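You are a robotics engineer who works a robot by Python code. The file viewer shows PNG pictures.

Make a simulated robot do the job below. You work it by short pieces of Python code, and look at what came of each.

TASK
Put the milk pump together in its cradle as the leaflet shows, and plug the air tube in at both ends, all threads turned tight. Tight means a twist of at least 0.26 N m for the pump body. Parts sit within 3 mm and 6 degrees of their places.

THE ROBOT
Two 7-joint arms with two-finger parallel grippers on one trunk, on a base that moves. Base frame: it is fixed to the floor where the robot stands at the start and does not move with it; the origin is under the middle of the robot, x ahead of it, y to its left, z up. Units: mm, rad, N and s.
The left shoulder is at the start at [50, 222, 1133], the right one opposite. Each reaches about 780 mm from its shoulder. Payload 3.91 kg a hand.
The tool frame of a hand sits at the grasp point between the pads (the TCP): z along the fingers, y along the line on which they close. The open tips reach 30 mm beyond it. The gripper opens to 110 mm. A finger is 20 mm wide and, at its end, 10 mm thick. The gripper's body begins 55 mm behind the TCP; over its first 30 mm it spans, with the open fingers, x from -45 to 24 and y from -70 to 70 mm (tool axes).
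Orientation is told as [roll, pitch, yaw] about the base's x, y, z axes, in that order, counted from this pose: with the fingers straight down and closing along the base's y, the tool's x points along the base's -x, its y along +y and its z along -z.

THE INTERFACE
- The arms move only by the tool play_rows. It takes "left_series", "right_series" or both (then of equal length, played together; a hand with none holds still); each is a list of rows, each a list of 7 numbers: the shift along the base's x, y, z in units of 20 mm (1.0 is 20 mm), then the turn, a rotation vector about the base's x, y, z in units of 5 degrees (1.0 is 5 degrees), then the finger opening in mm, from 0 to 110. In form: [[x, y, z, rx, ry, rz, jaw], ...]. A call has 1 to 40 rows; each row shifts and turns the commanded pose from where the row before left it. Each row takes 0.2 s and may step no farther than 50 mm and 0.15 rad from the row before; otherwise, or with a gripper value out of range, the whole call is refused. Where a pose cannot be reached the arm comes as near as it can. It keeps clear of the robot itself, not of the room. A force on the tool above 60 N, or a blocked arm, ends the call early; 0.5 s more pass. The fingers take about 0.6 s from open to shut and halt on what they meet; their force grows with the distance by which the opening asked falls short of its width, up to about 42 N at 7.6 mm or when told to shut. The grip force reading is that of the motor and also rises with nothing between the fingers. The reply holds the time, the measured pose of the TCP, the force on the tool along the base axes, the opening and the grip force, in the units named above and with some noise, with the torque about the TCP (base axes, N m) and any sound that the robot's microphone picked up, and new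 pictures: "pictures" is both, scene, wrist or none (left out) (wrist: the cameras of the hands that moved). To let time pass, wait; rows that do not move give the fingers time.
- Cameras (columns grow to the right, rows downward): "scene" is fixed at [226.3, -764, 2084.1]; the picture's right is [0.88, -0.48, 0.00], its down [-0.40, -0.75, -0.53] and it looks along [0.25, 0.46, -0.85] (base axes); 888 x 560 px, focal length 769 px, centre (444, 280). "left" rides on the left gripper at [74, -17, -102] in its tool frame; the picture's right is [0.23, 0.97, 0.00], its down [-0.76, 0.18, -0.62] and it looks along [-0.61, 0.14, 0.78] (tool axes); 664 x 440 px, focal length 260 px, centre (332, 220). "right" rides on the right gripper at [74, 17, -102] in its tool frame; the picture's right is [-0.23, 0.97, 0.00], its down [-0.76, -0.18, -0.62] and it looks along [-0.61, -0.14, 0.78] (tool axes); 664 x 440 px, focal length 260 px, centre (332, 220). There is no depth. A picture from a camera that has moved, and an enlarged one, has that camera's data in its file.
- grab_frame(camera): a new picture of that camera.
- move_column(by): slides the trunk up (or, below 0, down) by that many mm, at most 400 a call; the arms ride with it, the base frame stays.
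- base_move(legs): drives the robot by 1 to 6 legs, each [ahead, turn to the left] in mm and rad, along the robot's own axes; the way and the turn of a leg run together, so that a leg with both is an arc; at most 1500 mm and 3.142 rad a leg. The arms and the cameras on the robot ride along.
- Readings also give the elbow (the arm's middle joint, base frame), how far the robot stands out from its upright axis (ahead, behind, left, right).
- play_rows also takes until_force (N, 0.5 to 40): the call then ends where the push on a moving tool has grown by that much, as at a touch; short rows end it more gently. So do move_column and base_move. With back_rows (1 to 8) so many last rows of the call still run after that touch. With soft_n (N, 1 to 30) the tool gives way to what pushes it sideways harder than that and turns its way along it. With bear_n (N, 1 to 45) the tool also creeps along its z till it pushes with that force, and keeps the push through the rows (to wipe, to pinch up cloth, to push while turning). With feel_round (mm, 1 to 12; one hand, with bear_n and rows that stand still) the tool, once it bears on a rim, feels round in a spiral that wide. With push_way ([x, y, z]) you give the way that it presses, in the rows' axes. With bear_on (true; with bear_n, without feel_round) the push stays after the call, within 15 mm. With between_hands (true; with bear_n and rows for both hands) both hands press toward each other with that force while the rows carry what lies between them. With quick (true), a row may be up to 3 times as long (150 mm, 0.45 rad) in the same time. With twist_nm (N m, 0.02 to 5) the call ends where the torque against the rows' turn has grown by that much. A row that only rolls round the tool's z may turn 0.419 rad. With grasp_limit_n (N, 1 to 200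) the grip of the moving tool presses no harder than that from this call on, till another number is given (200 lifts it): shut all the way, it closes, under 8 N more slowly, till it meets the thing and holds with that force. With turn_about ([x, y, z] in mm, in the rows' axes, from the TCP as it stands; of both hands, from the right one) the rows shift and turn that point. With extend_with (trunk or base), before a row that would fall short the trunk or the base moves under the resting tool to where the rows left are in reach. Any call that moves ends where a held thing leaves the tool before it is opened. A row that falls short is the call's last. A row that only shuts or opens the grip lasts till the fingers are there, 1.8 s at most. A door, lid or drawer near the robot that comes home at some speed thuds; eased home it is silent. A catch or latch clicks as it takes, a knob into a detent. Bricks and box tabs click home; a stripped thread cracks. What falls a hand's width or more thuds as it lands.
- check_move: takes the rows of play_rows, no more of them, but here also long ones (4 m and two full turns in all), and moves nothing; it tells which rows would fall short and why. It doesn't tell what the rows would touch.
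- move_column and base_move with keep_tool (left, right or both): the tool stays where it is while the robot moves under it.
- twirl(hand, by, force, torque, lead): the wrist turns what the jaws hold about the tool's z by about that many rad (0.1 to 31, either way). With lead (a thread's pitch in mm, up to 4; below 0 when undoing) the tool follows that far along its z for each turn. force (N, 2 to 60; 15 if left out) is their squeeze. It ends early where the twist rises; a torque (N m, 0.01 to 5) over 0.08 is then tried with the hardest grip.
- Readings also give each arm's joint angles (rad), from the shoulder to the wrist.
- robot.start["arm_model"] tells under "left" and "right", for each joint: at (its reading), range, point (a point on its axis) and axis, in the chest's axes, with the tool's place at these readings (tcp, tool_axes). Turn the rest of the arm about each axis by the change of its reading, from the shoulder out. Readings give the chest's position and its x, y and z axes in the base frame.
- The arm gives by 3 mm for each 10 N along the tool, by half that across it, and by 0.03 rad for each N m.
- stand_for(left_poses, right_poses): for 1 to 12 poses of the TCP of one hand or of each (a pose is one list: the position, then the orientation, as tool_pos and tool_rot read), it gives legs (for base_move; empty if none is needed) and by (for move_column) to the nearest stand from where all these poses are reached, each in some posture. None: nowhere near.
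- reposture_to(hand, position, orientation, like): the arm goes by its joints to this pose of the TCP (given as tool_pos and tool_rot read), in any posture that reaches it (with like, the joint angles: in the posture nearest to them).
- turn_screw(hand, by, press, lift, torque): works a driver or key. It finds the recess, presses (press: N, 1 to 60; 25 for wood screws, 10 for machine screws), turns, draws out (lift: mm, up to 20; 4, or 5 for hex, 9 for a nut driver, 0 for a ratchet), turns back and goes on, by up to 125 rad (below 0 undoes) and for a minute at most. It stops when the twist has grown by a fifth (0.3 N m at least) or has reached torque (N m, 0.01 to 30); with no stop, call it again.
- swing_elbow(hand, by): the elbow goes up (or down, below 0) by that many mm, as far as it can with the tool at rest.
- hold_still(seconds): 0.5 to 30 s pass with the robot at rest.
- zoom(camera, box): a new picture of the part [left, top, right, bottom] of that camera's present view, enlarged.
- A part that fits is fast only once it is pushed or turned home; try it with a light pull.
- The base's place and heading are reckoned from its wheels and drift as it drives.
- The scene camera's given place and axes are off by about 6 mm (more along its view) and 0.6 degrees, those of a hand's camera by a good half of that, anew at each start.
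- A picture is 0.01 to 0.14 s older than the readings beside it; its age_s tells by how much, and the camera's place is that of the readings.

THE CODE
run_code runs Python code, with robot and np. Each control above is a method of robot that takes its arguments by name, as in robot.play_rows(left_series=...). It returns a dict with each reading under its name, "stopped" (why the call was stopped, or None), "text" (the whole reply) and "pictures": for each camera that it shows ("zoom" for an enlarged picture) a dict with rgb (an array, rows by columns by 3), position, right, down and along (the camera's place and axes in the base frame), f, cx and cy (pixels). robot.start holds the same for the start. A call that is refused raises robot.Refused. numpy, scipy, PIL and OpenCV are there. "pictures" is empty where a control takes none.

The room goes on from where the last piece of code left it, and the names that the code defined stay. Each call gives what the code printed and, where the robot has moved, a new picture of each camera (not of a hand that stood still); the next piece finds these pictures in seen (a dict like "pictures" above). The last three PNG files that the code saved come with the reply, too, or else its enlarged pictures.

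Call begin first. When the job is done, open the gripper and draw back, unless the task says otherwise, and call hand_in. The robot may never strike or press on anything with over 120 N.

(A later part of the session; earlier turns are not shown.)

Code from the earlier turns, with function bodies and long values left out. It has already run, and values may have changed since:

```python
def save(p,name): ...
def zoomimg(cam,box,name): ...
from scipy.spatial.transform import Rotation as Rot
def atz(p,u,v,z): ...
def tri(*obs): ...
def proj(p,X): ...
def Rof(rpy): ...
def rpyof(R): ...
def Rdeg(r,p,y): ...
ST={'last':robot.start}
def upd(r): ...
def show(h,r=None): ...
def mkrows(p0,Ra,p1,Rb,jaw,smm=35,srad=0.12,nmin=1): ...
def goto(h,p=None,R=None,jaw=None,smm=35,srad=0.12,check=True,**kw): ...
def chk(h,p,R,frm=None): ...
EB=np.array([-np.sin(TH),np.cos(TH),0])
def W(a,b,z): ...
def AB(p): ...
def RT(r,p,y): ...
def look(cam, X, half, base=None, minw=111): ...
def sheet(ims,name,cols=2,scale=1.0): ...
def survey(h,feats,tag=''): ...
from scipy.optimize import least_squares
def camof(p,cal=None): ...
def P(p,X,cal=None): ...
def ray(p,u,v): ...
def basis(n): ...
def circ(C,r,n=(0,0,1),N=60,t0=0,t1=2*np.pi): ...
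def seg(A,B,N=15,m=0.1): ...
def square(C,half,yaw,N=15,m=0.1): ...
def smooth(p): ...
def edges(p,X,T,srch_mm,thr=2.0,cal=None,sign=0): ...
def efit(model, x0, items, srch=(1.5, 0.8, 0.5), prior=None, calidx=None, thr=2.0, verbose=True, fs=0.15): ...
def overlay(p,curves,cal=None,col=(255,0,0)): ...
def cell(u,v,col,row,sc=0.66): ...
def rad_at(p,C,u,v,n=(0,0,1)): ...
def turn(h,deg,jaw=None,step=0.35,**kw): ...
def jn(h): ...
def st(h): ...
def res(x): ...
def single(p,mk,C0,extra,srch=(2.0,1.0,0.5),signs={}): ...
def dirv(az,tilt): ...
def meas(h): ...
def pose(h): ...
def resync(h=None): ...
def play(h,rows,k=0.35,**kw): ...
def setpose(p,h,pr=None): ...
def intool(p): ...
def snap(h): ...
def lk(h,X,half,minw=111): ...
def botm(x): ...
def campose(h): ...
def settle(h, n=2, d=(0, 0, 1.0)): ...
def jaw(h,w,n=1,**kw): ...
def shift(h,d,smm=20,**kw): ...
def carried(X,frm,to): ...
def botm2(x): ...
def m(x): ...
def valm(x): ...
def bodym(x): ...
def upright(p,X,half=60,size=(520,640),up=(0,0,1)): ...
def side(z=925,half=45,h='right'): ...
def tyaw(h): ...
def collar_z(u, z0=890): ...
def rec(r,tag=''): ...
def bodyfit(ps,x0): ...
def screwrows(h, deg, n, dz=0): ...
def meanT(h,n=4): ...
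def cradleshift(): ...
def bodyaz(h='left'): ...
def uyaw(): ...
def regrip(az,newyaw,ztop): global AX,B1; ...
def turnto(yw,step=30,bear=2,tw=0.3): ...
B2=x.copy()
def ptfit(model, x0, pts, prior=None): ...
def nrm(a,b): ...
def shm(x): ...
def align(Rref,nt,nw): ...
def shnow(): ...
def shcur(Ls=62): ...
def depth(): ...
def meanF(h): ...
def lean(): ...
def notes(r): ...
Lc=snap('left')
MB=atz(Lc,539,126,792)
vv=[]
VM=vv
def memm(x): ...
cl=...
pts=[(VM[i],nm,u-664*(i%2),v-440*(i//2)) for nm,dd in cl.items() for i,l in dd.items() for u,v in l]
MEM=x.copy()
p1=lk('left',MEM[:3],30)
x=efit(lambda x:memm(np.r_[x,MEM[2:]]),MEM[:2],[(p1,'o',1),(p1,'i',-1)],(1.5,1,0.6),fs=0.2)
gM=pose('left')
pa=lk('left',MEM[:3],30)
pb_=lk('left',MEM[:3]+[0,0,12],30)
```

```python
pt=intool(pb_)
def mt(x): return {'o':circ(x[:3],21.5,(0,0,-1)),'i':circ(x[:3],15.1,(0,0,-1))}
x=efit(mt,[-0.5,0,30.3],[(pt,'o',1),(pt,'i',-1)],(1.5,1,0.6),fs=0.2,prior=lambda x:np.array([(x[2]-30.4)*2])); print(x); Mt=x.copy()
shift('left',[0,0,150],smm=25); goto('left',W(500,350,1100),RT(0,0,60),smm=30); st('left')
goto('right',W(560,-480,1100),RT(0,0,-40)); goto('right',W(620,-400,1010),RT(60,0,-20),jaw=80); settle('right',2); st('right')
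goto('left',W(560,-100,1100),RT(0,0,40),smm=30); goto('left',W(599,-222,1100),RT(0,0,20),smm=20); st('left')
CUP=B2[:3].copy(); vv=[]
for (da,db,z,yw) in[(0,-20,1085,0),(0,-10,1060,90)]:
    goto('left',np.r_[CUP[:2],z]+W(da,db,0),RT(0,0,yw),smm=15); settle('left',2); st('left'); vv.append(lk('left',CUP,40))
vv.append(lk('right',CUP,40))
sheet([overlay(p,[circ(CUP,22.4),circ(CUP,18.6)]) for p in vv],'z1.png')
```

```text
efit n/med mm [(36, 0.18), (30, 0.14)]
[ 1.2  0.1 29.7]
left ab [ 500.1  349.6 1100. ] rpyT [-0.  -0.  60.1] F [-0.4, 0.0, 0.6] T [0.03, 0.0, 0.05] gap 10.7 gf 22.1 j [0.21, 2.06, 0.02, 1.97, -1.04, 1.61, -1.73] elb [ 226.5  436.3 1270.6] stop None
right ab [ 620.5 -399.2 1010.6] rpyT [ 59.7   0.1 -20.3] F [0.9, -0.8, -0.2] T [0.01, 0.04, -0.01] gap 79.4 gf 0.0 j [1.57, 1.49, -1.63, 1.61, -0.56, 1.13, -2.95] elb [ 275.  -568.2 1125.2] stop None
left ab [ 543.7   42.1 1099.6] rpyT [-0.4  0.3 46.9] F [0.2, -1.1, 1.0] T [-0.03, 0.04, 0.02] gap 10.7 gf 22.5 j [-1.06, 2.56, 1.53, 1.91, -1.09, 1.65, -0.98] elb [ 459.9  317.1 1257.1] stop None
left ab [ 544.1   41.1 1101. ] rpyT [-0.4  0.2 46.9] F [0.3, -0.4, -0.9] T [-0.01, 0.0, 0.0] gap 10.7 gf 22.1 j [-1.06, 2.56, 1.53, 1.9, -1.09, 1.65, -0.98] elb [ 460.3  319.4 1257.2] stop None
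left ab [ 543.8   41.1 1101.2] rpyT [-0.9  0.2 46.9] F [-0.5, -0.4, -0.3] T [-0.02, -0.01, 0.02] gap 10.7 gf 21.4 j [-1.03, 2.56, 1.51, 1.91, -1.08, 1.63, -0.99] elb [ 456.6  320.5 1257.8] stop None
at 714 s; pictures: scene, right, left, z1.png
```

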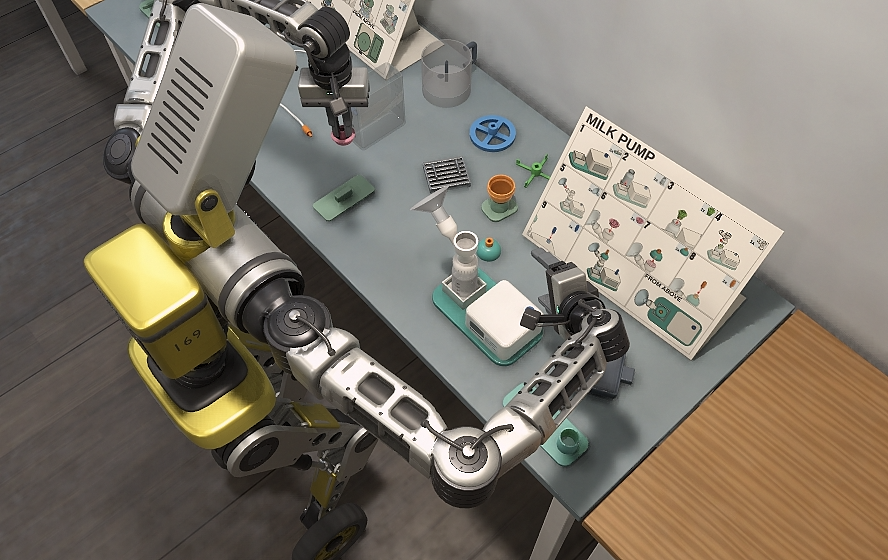

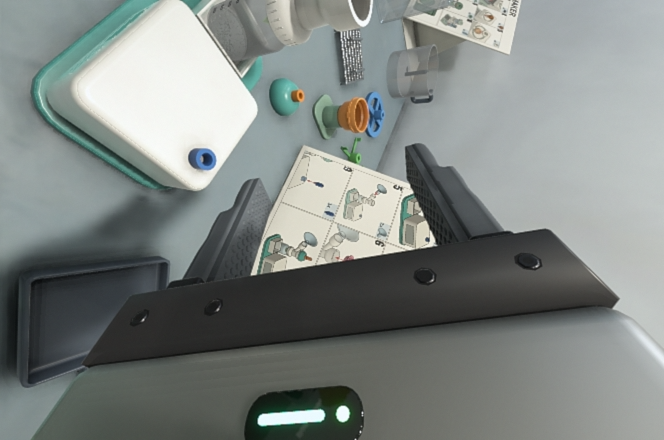

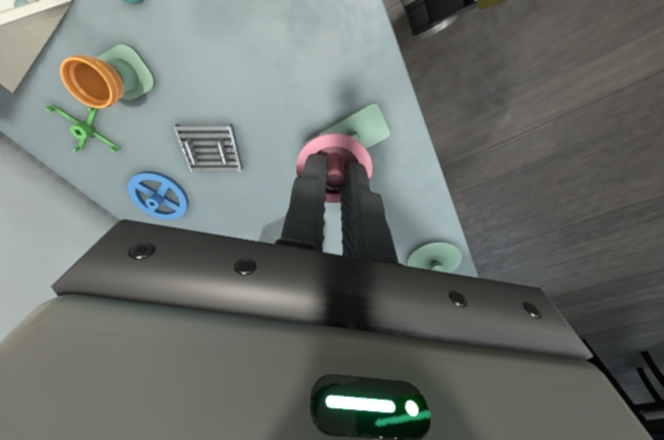

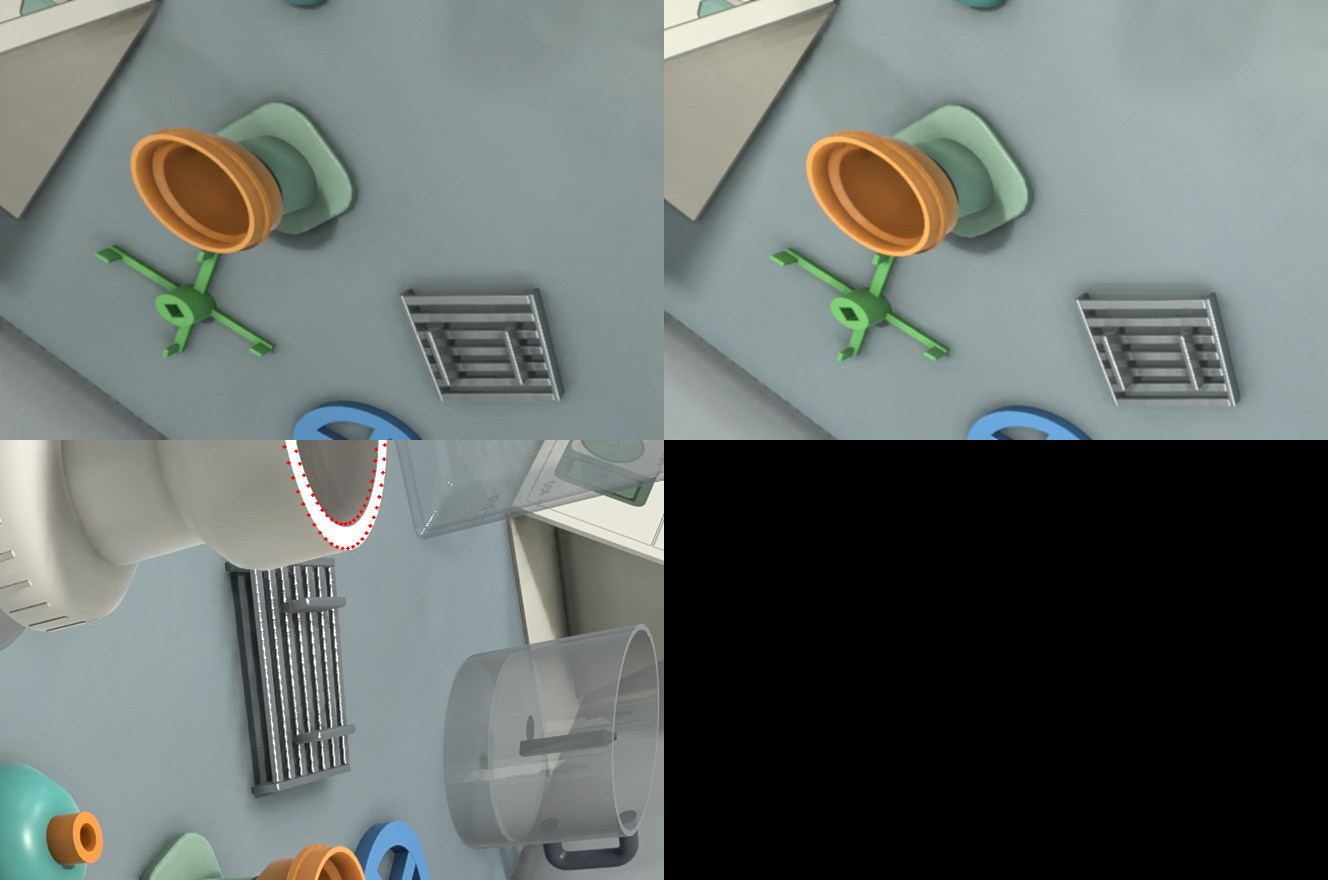

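```python
print(notes(ST['last']))
class Short(Exception): pass
_play=play
def play(h,rows,k=0.35,**kw):
    p,R=pose(h); tgt=p+20*np.sum([w[:3] for w in rows],0)
    r=_play(h,rows,k,**kw)
    if not r['stopped'] and not any(q in kw for q in('bear_n','soft_n','turn_about')) and np.linalg.norm(meas(h)[0]-tgt)>8:
        st(h); raise Short(str(notes(r)))
    return r
resync('left')
goto('left',W(560,230,1150),RT(0,0,47)); st('left')
tp=W(560,200,1150); tr=rpyof(RT(0,0,45))
r=upd(robot.reposture_to(hand='left',position=tp.tolist(),orientation=tr.tolist(),like=[2.0,0.95,-1.45,1.9,-1.1,1.85,-1.3])); resync('left'); st('left'); print(notes(r))
```

```text
[]
left ab [ 560.3  229.8 1149.1] rpyT [ 0.1  0.  47.1] F [0.0, 0.2, -0.5] T [-0.01, 0.02, 0.01] gap 10.7 gf 21.9 j [-0.68, 2.14, 1.15, 1.81, -1.04, 1.81, -1.54] elb [ 350.3  414.7 1258.5] stop None
Traceback (most recent call last):
  File "code72", line 14, in <module>
    r=upd(robot.reposture_to(hand='left',position=tp.tolist(),orientation=tr.tolist(),like=[2.0,0.95,-1.45,1.9,-1.1,1.85,-1.3])); resync('left'); st('left'); print(notes(r))
          ~~~~~~~~~~~~~~~~~~^^^^^^^^^^^^^^^^^^^^^^^^^^^^^^^^^^^^^^^^^^^^^^^^^^^^^^^^^^^^^^^^^^^^^^^^^^^^^^^^^^^^^^^^^^^^^^^^^^^
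Refused: it found no way there; nothing moved
at 716 s; pictures: scene, left
```

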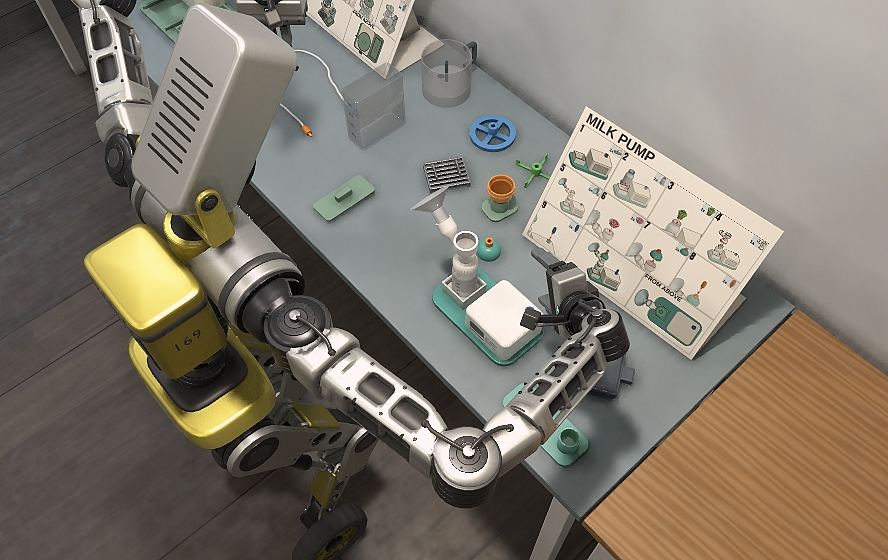

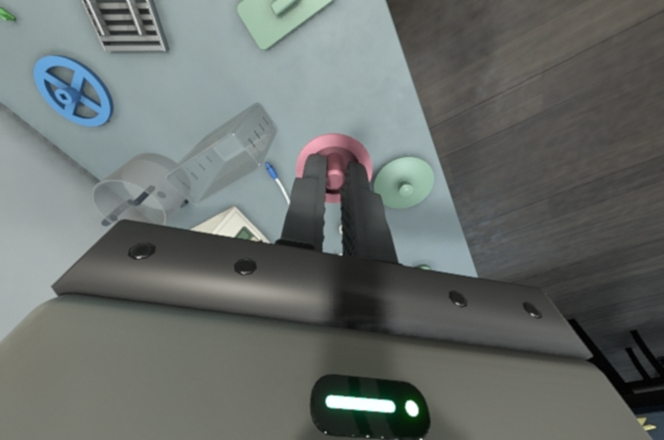

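```python
AM=robot.start['arm_model']
def fk(h,q):
    m=AM[h]; R=np.eye(3); t=np.zeros(3); pts=[]
    for i in range(7):
        p=np.array(m['point'][i]); pts.append(R@p+t)
        Ri_=Rot.from_rotvec(np.array(m['axis'][i])/np.linalg.norm(m['axis'][i])*(q[i]-m['at'][i])).as_matrix()
        t=t+R@(p-Ri_@p); R=R@Ri_
    Rc=np.array(ST['last']['chest axes']).T; c=np.array(ST['last']['chest position'])
    return c+Rc@(R@np.array(m['tcp'])+t), Rc@R@np.array(m['tool_axes']).T, [c+Rc@p for p in pts]
def ik(h,p,R,q0,w=0.5):
    rg=np.array(AM[h]['range']); q0=np.clip(q0,rg[:,0]+1e-3,rg[:,1]-1e-3)
    def rs(q):
        pp,RR,_=fk(h,q); return np.r_[pp-p,200*Rot.from_matrix(RR@R.T).as_rotvec(),w*(q-q0)]
    s=least_squares(rs,q0,bounds=(rg[:,0],rg[:,1])); return s.x,np.linalg.norm(s.fun[:6])
print(AB(fk('left',jn('left'))[0]),AB(meas('left')[0]))
def pathinfo(h,qa,qb):
    Ps=np.array([fk(h,qa+(qb-qa)*s_)[0] for s_ in np.linspace(0,1,11)]); return np.array([AB(p) for p in Ps])
qb,e=ik('left',tp,RT(0,0,45),[2.0,0.95,-1.45,1.9,-1.1,1.85,-1.3]); print(qb,e); print(pathinfo('left',jn('left'),qb))
for tgt in [W(520,450,1050),W(520,520,1000)]:
    qa,e1=ik('left',tgt,RT(0,0,60),[0.2,1.8,0.0,1.7,-1.04,1.6,-1.7]); qb,e2=ik('left',tgt,RT(0,0,60),[1.8,1.56,-1.44,1.7,-1.46,1.8,-2.0]); print(qa,qb,e1,e2); print(pathinfo('left',qa,qb)[::2])
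```

```text
[ 559.4  230.  1149.2] [ 560.8  229.4 1147.5]
[ 2.1  1.  -1.5  1.8 -1.1  2.  -1.4] 0.00027204525713808405
[[ 559.4  230.  1149.2]
 [ 542.1  288.  1160.1]
 [ 521.7  331.5 1157.1]
 [ 507.   356.3 1142.2]
 [ 503.3  361.3 1122.1]
 [ 510.7  347.9 1104.9]
 [ 525.2  320.5 1096.5]
 [ 540.6  285.3 1098.9]
 [ 552.3  249.1 1110.4]
 [ 558.6  218.8 1128. ]
 [ 560.   200.  1150. ]]
[ 0.2  1.9 -0.2  1.7 -1.3  1.6 -2. ] [ 1.8  1.6 -1.4  1.7 -1.5  1.9 -1.9] 0.0009157436214340773 0.00020257875273419043
[[ 520.   450.  1050. ]
 [ 502.6  465.  1044.5]
 [ 496.   468.4 1036.4]
 [ 499.2  464.2 1032.1]
 [ 508.8  456.7 1035.9]
 [ 520.   450.  1050. ]]
[ 0.2  1.8 -0.3  1.5 -1.3  1.5 -2.2] [ 1.7  1.6 -1.5  1.5 -1.6  1.8 -2.2] 0.0014412953487484587 0.0005422119160034591
[[ 520.   520.  1000. ]
 [ 502.9  531.8  996.5]
 [ 495.8  534.6  990. ]
 [ 498.2  531.3  986. ]
 [ 507.6  525.4  988.5]
 [ 520.   520.  1000. ]]
at 716 s; pictures: none, as the robot has not moved
```

```python
goto('left',W(520,440,1050),RT(0,0,60),smm=25); st('left')
tp=W(530,400,1020); qb,e=ik('left',tp,RT(0,0,60),[1.7,1.45,-1.44,1.8,-1.46,1.8,-1.8]); print(qb,e); print(pathinfo('left',jn('left'),qb)[::2])
r=upd(robot.reposture_to(hand='left',position=tp.tolist(),orientation=rpyof(RT(0,0,60)).tolist(),like=qb.tolist())); resync('left'); st('left'); print(notes(r))
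```

```text
left ab [ 520.1  440.3 1050.1] rpyT [ 0.   0.  59.9] F [-0.1, 0.7, 0.0] T [0.03, -0.02, 0.03] gap 10.7 gf 22.5 j [-0.58, 1.57, 0.94, 1.74, -1.51, 1.94, -1.92] elb [ 255.   467.7 1136. ] stop None
[ 1.7  1.6 -1.4  1.9 -1.5  1.8 -1.8] 0.00018930974520711032
[[ 519.7  440.1 1050.5]
 [ 521.5  433.1 1043.3]
 [ 523.8  425.  1036.2]
 [ 526.4  416.3 1029.8]
 [ 528.7  407.6 1024.5]
 [ 530.   400.  1020. ]]
left ab [ 529.4  399.1 1021.1] rpyT [-0.2  0.1 59.9] F [0.6, -0.2, 0.9] T [0.03, 0.03, 0.01] gap 10.7 gf 22.2 j [-0.71, 1.59, 0.96, 1.86, -1.48, 1.81, -1.78] elb [ 254.5  466.4 1142.5] stop None
[]
at 723 s; pictures: scene, left
```

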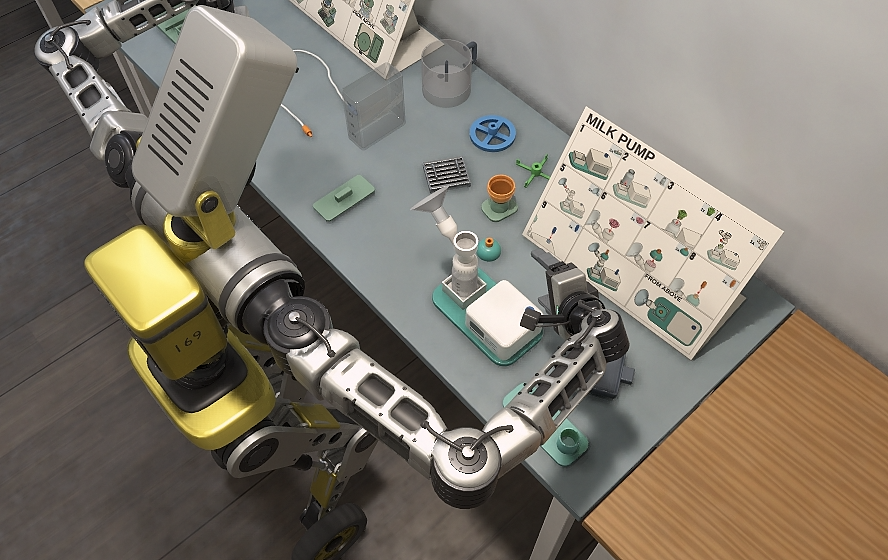

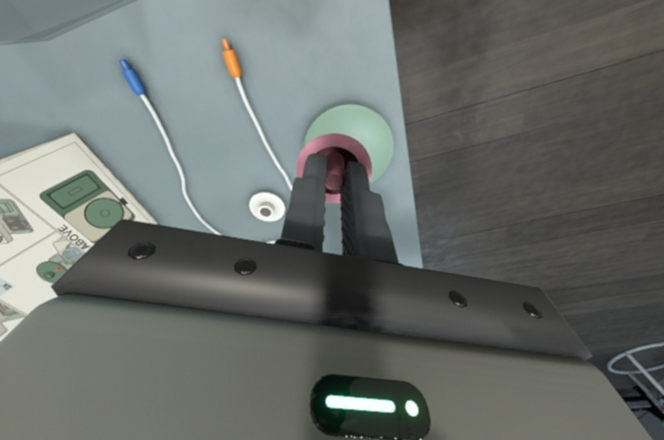

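```python
tp=W(580,260,1030); qb,e=ik('left',tp,RT(0,0,60),[1.7,1.1,-1.44,1.8,-1.46,1.8,-1.5]); print(np.round(qb,2).tolist(),e); print(pathinfo('left',jn('left'),qb)[::2])
try:
    r=upd(robot.reposture_to(hand='left',position=tp.tolist(),orientation=rpyof(RT(0,0,60)).tolist(),like=[float(v) for v in qb])); resync('left'); st('left'); print(r['text'])
except robot.Refused as e: print(e)
```

```text
[1.71, 1.18, -1.43, 1.92, -1.43, 1.8, -1.33] 0.0004082604840377922
[[ 530.9  399.4 1021. ]
 [ 523.9  393.6 1005. ]
 [ 533.5  363.8  990.7]
 [ 552.6  320.   989.9]
 [ 570.1  279.4 1004.4]
 [ 580.   260.  1030. ]]
it found no way there; nothing moved
at 723 s; pictures: scene
```

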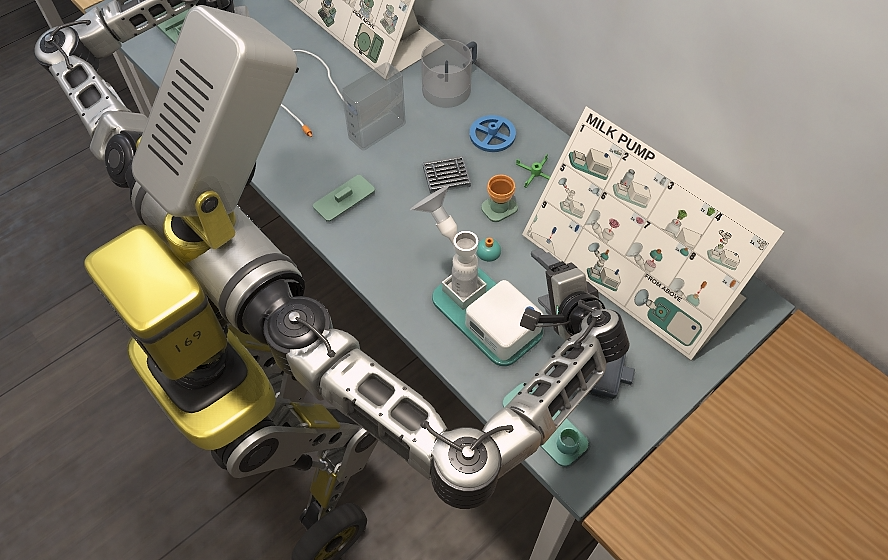

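```python
goto('left',W(500,420,970),RT(0,0,60),smm=20); st('left')
r=upd(robot.swing_elbow(hand='left',by=-80)); resync('left'); st('left'); print(notes(r))
```

```text
left ab [500.6 420.2 969.7] rpyT [ 0.  -0.1 59.9] F [0.5, 1.0, 1.0] T [0.0, -0.04, -0.03] gap 10.7 gf 22.3 j [-0.73, 1.41, 0.92, 1.93, -1.62, 1.78, -1.86] elb [ 221.6  470.7 1100. ] stop None
left ab [501.9 420.5 969. ] rpyT [ 0.1 -0.1 59.7] F [-1.0, 0.4, 0.9] T [0.03, 0.0, 0.01] gap 10.7 gf 21.9 j [-0.16, 1.25, 0.51, 1.93, -1.77, 1.99, -1.89] elb [ 237.9  459.  1048.2] stop None
['left hand out of reach, approached as far as the arm can: row 1']
at 726 s; pictures: scene, left
```

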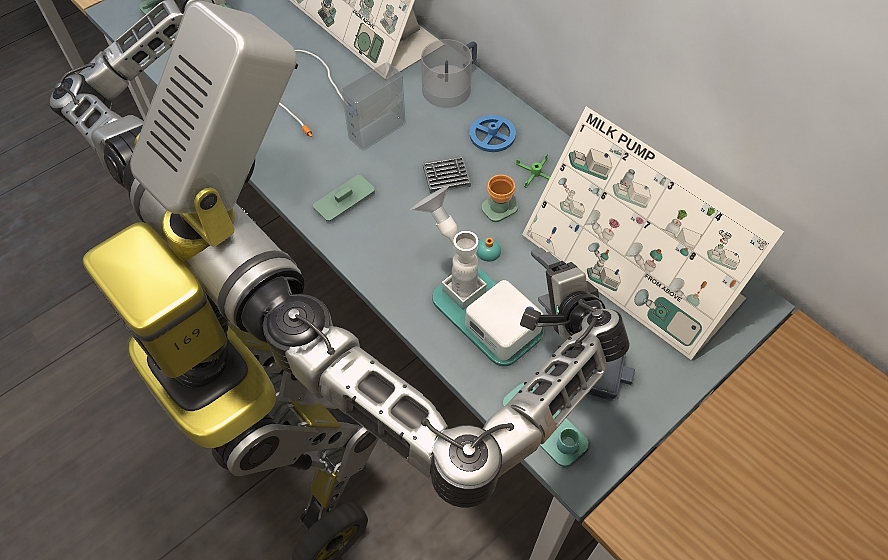

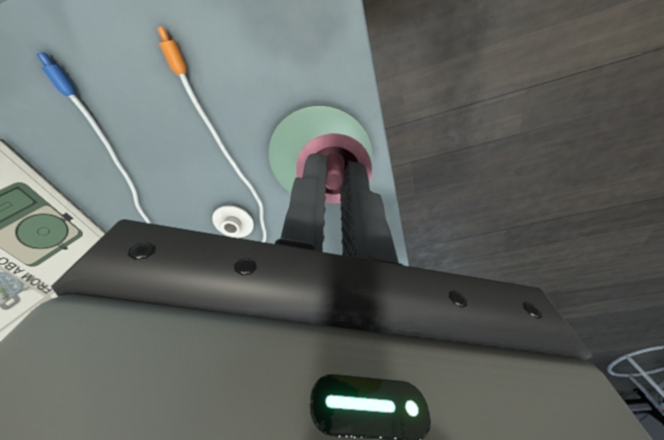

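```python
goto('left',W(540,300,970),RT(0,0,60),smm=20); st('left')
goto('left',W(540,120,980),RT(0,0,50),smm=20); st('left')
r=upd(robot.swing_elbow(hand='left',by=60)); resync('left'); st('left')
goto('left',W(550,60,1090),RT(0,0,40),smm=20); st('left')
```

```text
left ab [539.4 300.1 969.3] rpyT [ 0.1 -0.  60.1] F [0.9, -0.7, -0.2] T [0.0, -0.03, 0.0] gap 10.7 gf 21.7 j [-0.44, 1.93, 0.38, 2.08, -1.33, 1.34, -1.47] elb [ 297.2  449.  1220.1] stop None
left ab [540.  120.5 979.5] rpyT [ 0.  -0.1 50.1] F [-0.5, -0.4, -0.3] T [-0.04, 0.01, -0.04] gap 10.7 gf 22.4 j [-0.77, 2.46, 0.79, 2.15, -1.14, 1.11, -1.14] elb [ 413.2  348.9 1291.5] stop None
left ab [539.6 120.4 980.9] rpyT [-0.1 -0.1 50.2] F [-0.5, -0.4, -0.8] T [-0.03, 0.04, 0.03] gap 10.7 gf 22.0 j [-0.66, 2.55, 0.66, 2.15, -1.04, 1.0, -1.21] elb [ 400.   328.3 1317.5] stop None
left ab [ 550.    60.  1090.5] rpyT [ 0.   0.1 40. ] F [0.4, 0.6, 0.0] T [-0.03, -0.04, 0.02] gap 10.7 gf 22.2 j [-0.8, 2.56, 1.17, 1.93, -0.95, 1.43, -1.27] elb [ 426.7  320.2 1311. ] stop None
at 733 s; pictures: scene, left
```

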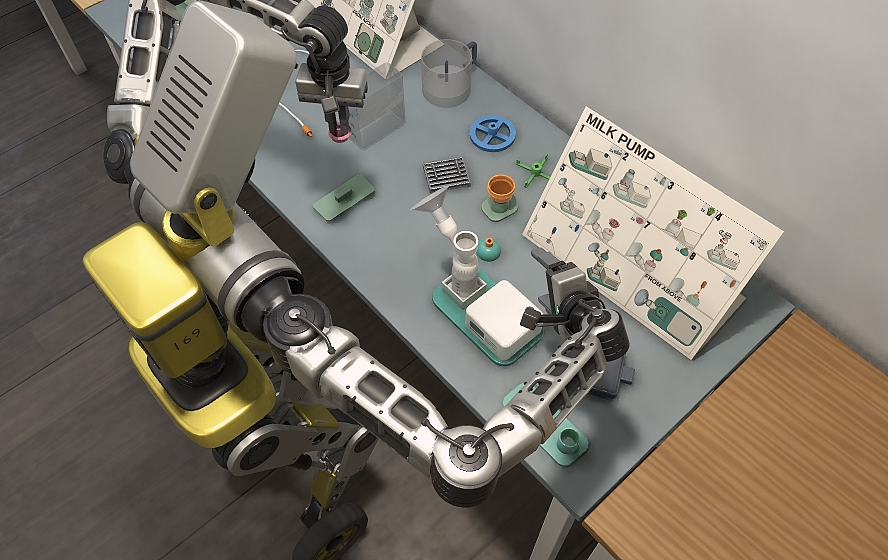

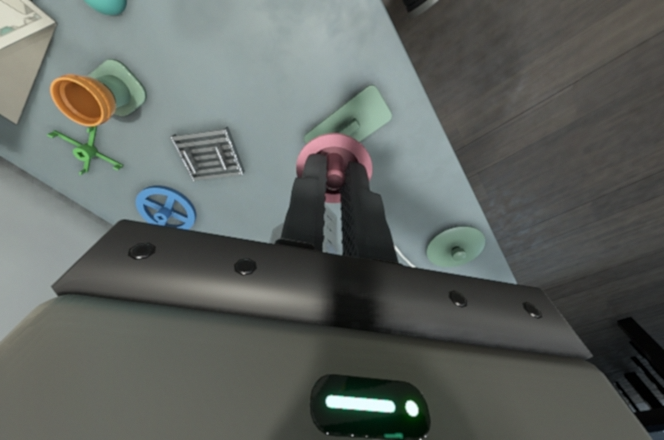

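```python
Rlean=Rot.from_rotvec(-np.radians(35)*EB).as_matrix()@RT(0,0,50)
goto('left',W(540,250,1020),RT(0,0,50),smm=25); goto('left',W(590,420,990),Rlean,smm=25); st('left')
r=upd(robot.swing_elbow(hand='left',by=-110)); resync('left'); st('left')
for b in(370,320,270,220):
    goto('left',W(600,b,1000),Rlean,smm=25); st('left')
    ez=ST['last']['left_elbow'][2]
    if ez>1060: r=upd(robot.swing_elbow(hand='left',by=float(1030-ez))); resync('left'); st('left')
```

```text
left ab [589.7 420.3 990.5] rpyT [-28.2 -21.6  55.6] F [-0.3, -0.2, -0.2] T [-0.01, -0.01, 0.0] gap 11.1 gf 23.1 j [-0.71, 1.31, 0.92, 2.0, -1.82, 1.23, -2.03] elb [ 204.9  466.1 1076.7] stop None
left ab [589.  420.7 990.2] rpyT [-28.2 -21.5  55.7] F [0.1, 0.0, 0.0] T [0.0, 0.01, -0.04] gap 11.1 gf 23.1 j [0.03, 0.94, 0.56, 2.0, -2.1, 1.68, -2.21] elb [255.2 415.5 964.5] stop None
left ab [ 600.1  370.  1000.1] rpyT [-28.3 -21.6  55.5] F [0.3, 1.0, -0.1] T [0.04, -0.03, 0.01] gap 11.1 gf 23.6 j [0.13, 0.96, 0.39, 2.1, -2.12, 1.7, -2.03] elb [274.2 417.5 969.4] stop None
left ab [599.9 320.1 999.9] rpyT [-28.3 -21.6  55.6] F [-0.6, 0.9, 0.3] T [0.01, 0.02, 0.0] gap 11.1 gf 23.2 j [0.21, 0.98, 0.22, 2.22, -2.14, 1.71, -1.85] elb [286.2 422.9 974.9] stop None
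left ab [ 600.1  269.7 1000. ] rpyT [-28.1 -21.6  55.5] F [0.1, -0.1, 0.8] T [0.0, 0.0, -0.02] gap 11.1 gf 22.9 j [0.38, 1.0, -0.04, 2.3, -2.18, 1.73, -1.65] elb [309.3 419.1 987.2] stop None
left ab [ 599.9  219.8 1000.3] rpyT [-28.1 -21.7  55.4] F [-0.1, 0.0, 0.8] T [0.02, 0.02, 0.01] gap 11.1 gf 23.8 j [0.6, 0.98, -0.33, 2.35, -2.22, 1.77, -1.46] elb [ 346.3  414.8 1000.3] stop None
at 743 s; pictures: scene, left
```

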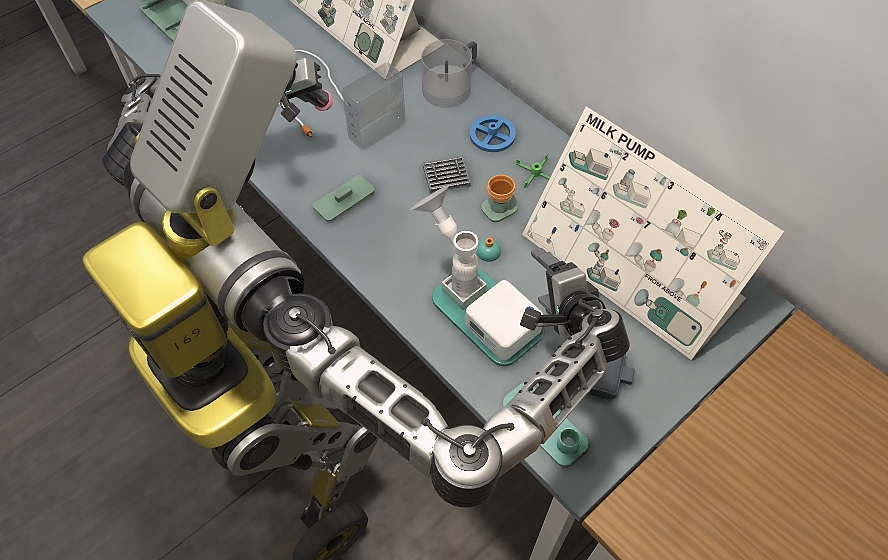

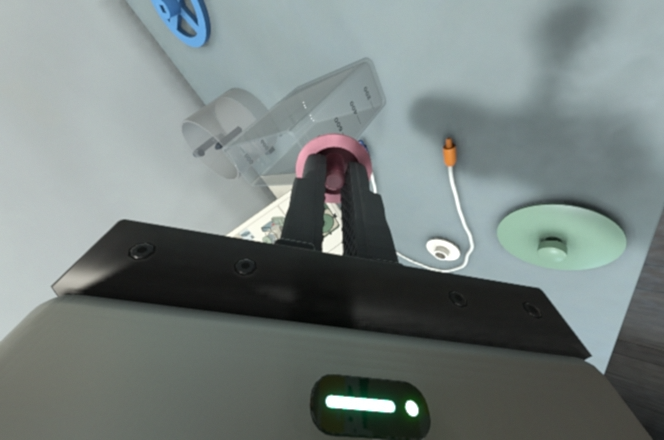

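```python
p,R=pose('left'); q=lk('left',p+30*R[:,2],30)
sheet([pb_,q],'z1.png')
```

```text
at 743 s; pictures: z1.png
```

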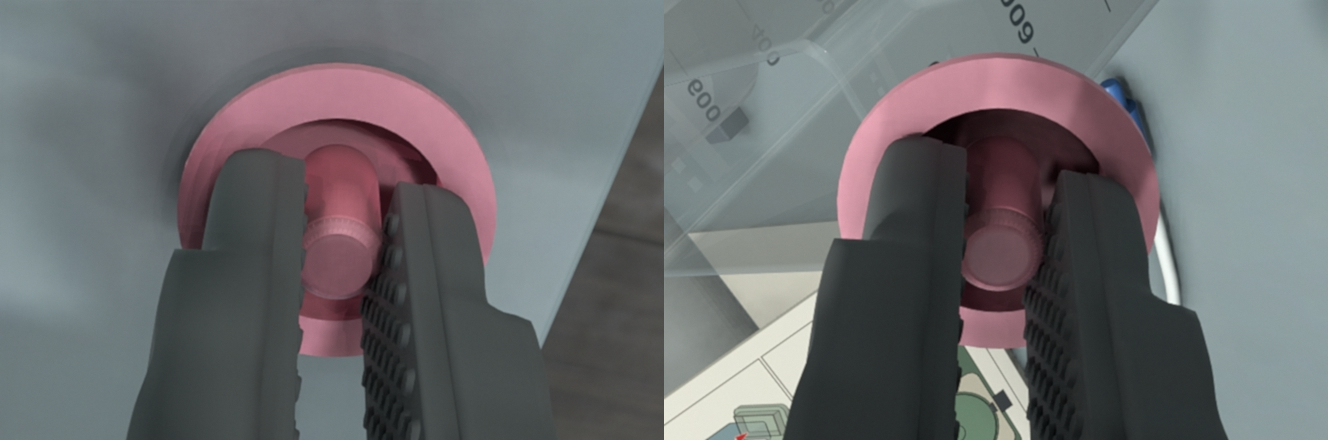

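```python
goto('left',W(600,100,1020),Rlean,smm=25); st('left')
r=upd(robot.swing_elbow(hand='left',by=110)); resync('left'); st('left')
goto('left',W(580,30,1090),RT(0,0,30),smm=20,srad=0.08); st('left')
if jn('left')[0]>1 and jn('left')[1]<1.3:
    goto('left',W(599,-222,1095),RT(0,0,10),smm=20); st('left')
    vv=[]
    for (da,db,z,yw) in[(0,-10,1075,0),(0,-10,1060,90)]:
        goto('left',np.r_[CUP[:2],z]+W(da,db,0),RT(0,0,yw),smm=15); settle('left',2); st('left'); vv.append(lk('left',CUP,40))
    resync('right'); goto('right',W(600,-395,1010),RT(65,0,0)); settle('right',2); st('right')
    vv.append(lk('right',CUP,40))
    sheet([overlay(p,[circ(CUP,22.4),circ(CUP,18.6)]) for p in vv],'z1.png')
```

```text
left ab [ 600.2   99.8 1019.6] rpyT [-28.3 -21.7  55.5] F [-0.6, -0.1, 0.5] T [0.01, 0.01, -0.02] gap 11.1 gf 23.2 j [1.11, 0.7, -0.9, 2.32, -2.26, 1.93, -1.05] elb [ 452.5  352.1 1036.6] stop None
left ab [ 600.5   99.3 1018.6] rpyT [-28.5 -21.6  55.6] F [-0.1, -1.0, 1.2] T [-0.06, 0.0, 0.0] gap 11.1 gf 23.4 j [1.61, 0.86, -1.44, 2.32, -2.06, 1.59, -0.83] elb [ 444.9  385.4 1145.1] stop None
left ab [ 579.4   30.4 1090.1] rpyT [ 0.   0.  29.9] F [-0.5, 0.1, -0.1] T [0.0, -0.04, 0.02] gap 11.1 gf 22.5 j [1.86, 0.51, -1.44, 1.78, -1.26, 1.78, -1.3] elb [ 494.6  298.5 1215.4] stop None
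left ab [ 598.6 -222.  1095.8] rpyT [-0. -0. 10.] F [0.4, 0.3, -0.6] T [-0.01, 0.01, 0.03] gap 11.1 gf 23.2 j [1.91, -0.41, -1.46, 0.76, -1.33, 1.77, -1.75] elb [ 483.6   33.4 1224. ] stop None
left ab [ 599.1 -222.7 1090.4] rpyT [ 0.  -0.1  7.5] F [0.0, 0.7, -1.2] T [0.02, 0.02, 0.01] gap 11.1 gf 22.8 j [1.93, -0.41, -1.52, 0.76, -1.27, 1.74, -1.8] elb [ 480.6   35.  1226. ] stop None
Traceback (most recent call last):
  File "code80", line 9, in <module>
    goto('left',np.r_[CUP[:2],z]+W(da,db,0),RT(0,0,yw),smm=15); settle('left',2); st('left'); vv.append(lk('left',CUP,40))
    ~~~~^^^^^^^^^^^^^^^^^^^^^^^^^^^^^^^^^^^^^^^^^^^^^^^^^^^^^^
  File "code5", line 32, in goto
    return play(h,rows,**kw)
  File "code72", line 9, in play
    st(h); raise Short(str(notes(r)))
           ^^^^^^^^^^^^^^^^^^^^^^^^^^
Short: ['left hand out of reach, approached as far as the arm can: row 1 (row 1: joint 2 at its end (1 is at the shoulder); short by 7.0 mm and 0.052 rad)']
at 752 s; pictures: scene, left
```

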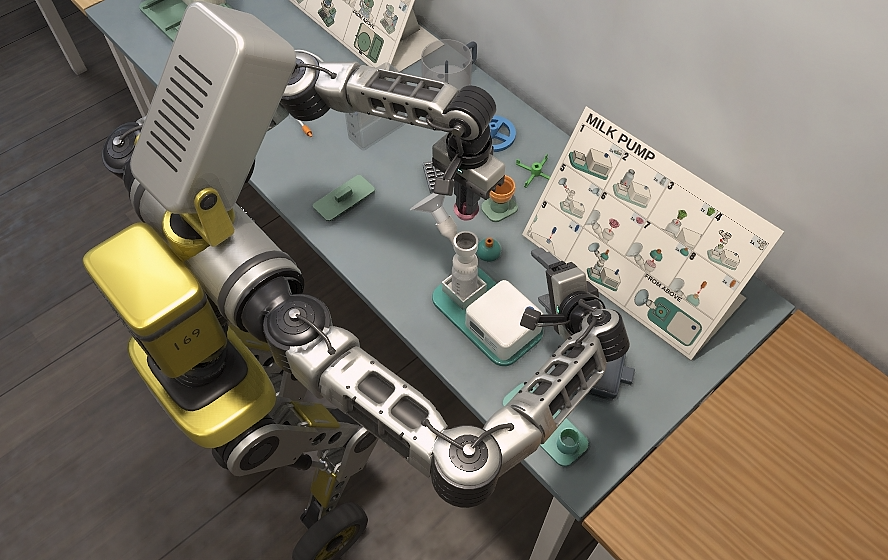

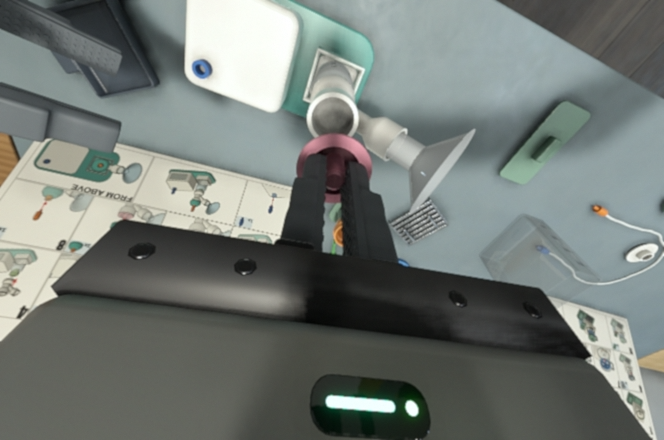

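```python
resync()
goto('left',W(600,-120,1110),RT(0,0,20),smm=20)
goto('right',W(600,-400,1060),RT(40,0,-20))
r=upd(robot.base_move(legs=[[0,-0.25]])); resync(); print(notes(r)); st('left'); st('right')
goto('left',W(599,-222,1100),RT(0,0,0),smm=20); st('left')
vv=[]
for (da,db,z,yw) in[(0,-5,1075,0),(0,-5,1065,90)]:
    goto('left',np.r_[CUP[:2],z]+W(da,db,0),RT(0,0,yw),smm=15); settle('left',2); st('left'); vv.append(lk('left',CUP,40))
goto('right',W(590,-400,1010),RT(60,0,-8)); settle('right',2); st('right')
vv.append(lk('right',CUP,40))
sheet([overlay(p,[circ(CUP,22.4),circ(CUP,18.6)]) for p in vv],'z1.png')
```

```text
[]
left ab [ 570.2 -220.3 1110.1] rpyT [-0.2  0.2  6. ] F [0.9, 0.7, -0.4] T [0.0, 0.0, -0.02] gap 11.1 gf 22.7 j [1.95, -0.01, -1.5, 1.25, -1.23, 1.74, -1.48] elb [ 549.6   61.  1240.7] stop None
right ab [ 499.7 -492.3 1058. ] rpyT [ 40.2  -0.1 -34.2] F [-0.8, 0.1, -0.1] T [-0.01, -0.01, -0.01] gap 79.4 gf 0.0 j [1.73, 1.47, -1.51, 1.72, -0.95, 1.37, -2.54] elb [ 148.6 -574.8 1139. ] stop None
left ab [ 598.9 -222.1 1100.2] rpyT [0.1 0.1 0.1] F [-0.4, -0.7, -0.5] T [0.01, -0.02, -0.04] gap 11.1 gf 23.5 j [1.92, -0.03, -1.52, 1.15, -1.27, 1.75, -1.67] elb [ 549.3   53.9 1236.4] stop None
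left ab [ 599.  -229.5 1074.7] rpyT [ 0.  -0.2 -0.3] F [0.2, 0.3, 0.7] T [0.04, 0.01, 0.03] gap 11.1 gf 23.0 j [1.87, -0.03, -1.54, 1.17, -1.3, 1.7, -1.66] elb [ 553.    53.  1221.8] stop None
left ab [ 600.5 -227.8 1065.2] rpyT [-0.1  0.1 90.2] F [0.2, 0.1, 0.3] T [-0.01, 0.0, 0.03] gap 11.1 gf 22.3 j [1.94, -0.02, -1.67, 1.2, -1.19, 1.61, -0.1] elb [ 551.5   54.4 1237.2] stop None
right ab [ 591.2 -401.4 1012.1] rpyT [60.2 -0.2 -8.1] F [0.3, -0.2, 0.5] T [0.0, -0.03, 0.01] gap 79.4 gf 0.1 j [1.33, 1.02, -1.29, 1.33, -0.67, 1.44, -3.01] elb [ 276.6 -556.3 1097.6] stop None
at 765 s; pictures: scene, right, left, z1.png
```

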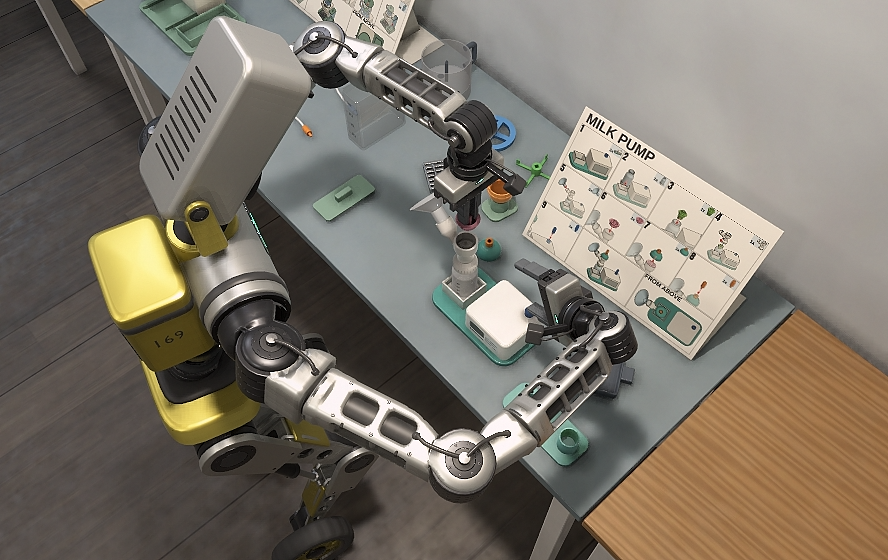

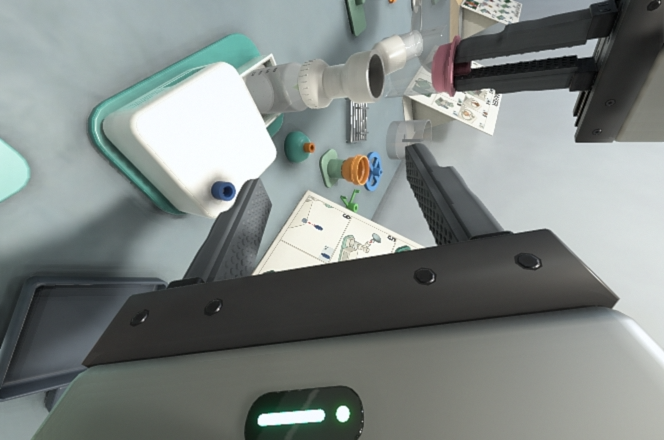

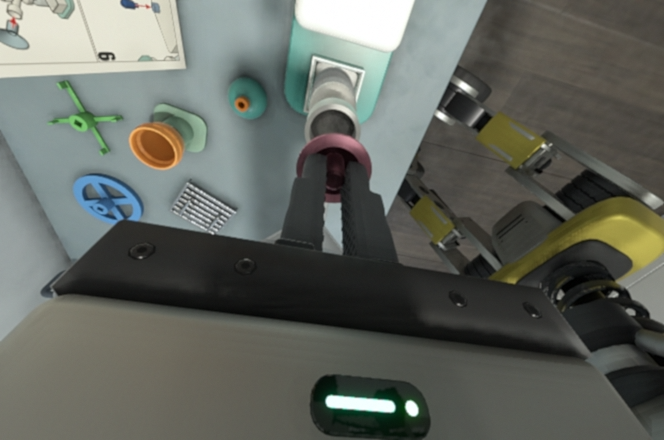

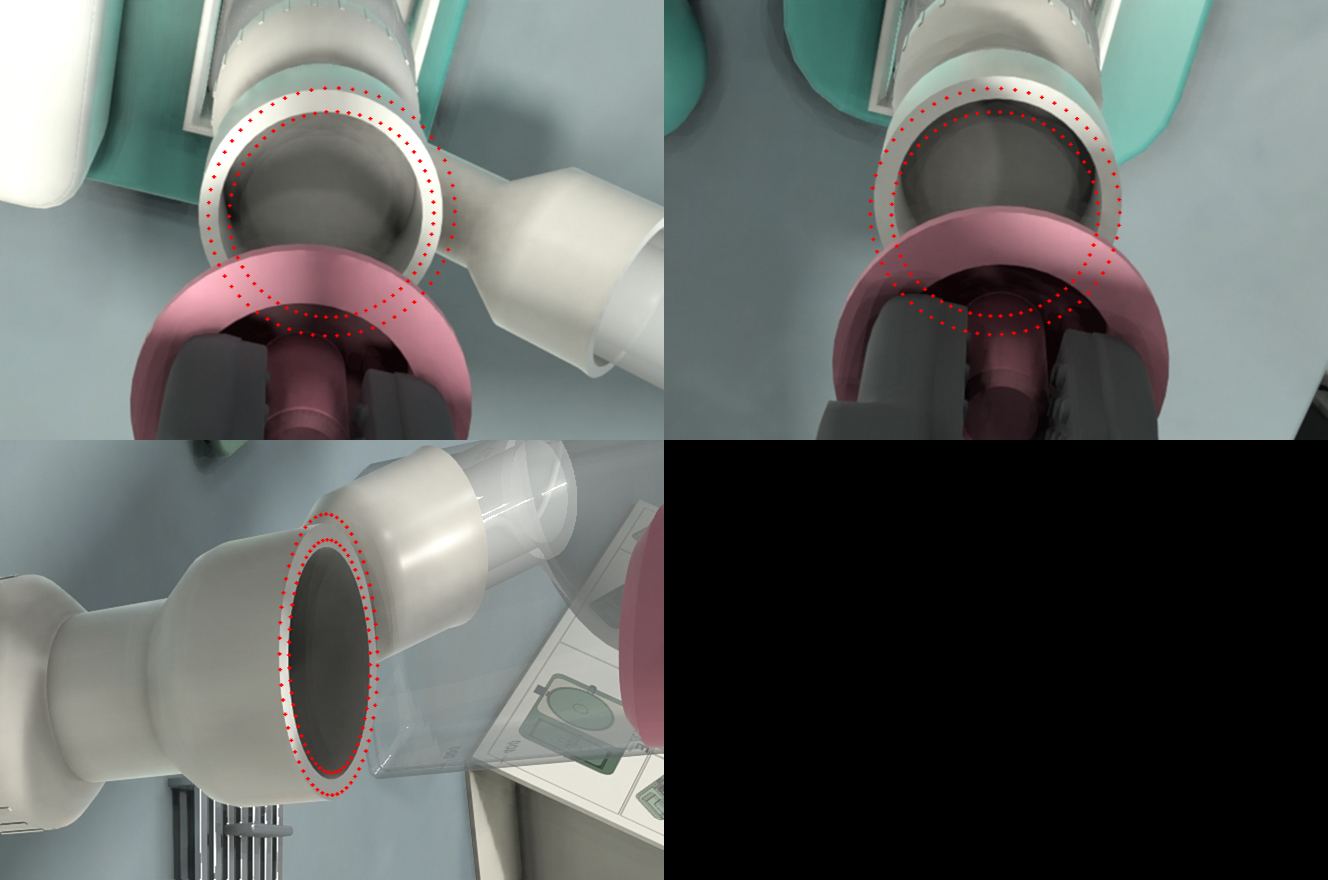

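```python
def cupm(x): return {'o':circ(x[:3],22.2),'i':circ(x[:3],18.6)}
x=efit(cupm,CUP+W(0,-2,0),[(p,k,s_) for p in vv for k,s_ in(('o',1),('i',-1))],(2,1.5,1,0.7),fs=0.2); print(AB(x)); CUP=x.copy(); AX=CUP[:2].copy()
Rm=RT(0,0,90); tgt=CUP-Rm@Mt
goto('left',tgt+[0,0,28],Rm,smm=8); settle('left',3); goto('left',tgt+[0,0,25],Rm); st('left')
p,R=pose('left'); mc=p+R@Mt
a=lk('left',CUP+[0,0,10],35); b=upright(lk('right',CUP+[0,0,10],30),CUP+[0,0,10],25,size=(664,440))
cs=list(cupm(CUP).values())+[circ(mc,21.5),circ(mc-[0,0,16],17.5)]
sheet([a,b,overlay(a,cs),overlay(b,cs)],'z1.png')
```

```text
efit n/med mm [(48, 0.13), (41, 0.06), (29, 0.29), (41, 0.23), (49, 0.07), (60, 0.08)]
[ 600.  -225.   964.7]
left ab [ 599.8 -223.8 1019.1] rpyT [-0.   0.  90.1] F [0.1, -0.8, -0.2] T [-0.02, 0.03, -0.02] gap 11.1 gf 23.3 j [1.87, 0.0, -1.71, 1.28, -1.25, 1.52, -0.07] elb [ 560.6   63.6 1215.1] stop None
at 769 s; pictures: scene, left, z1.png
```

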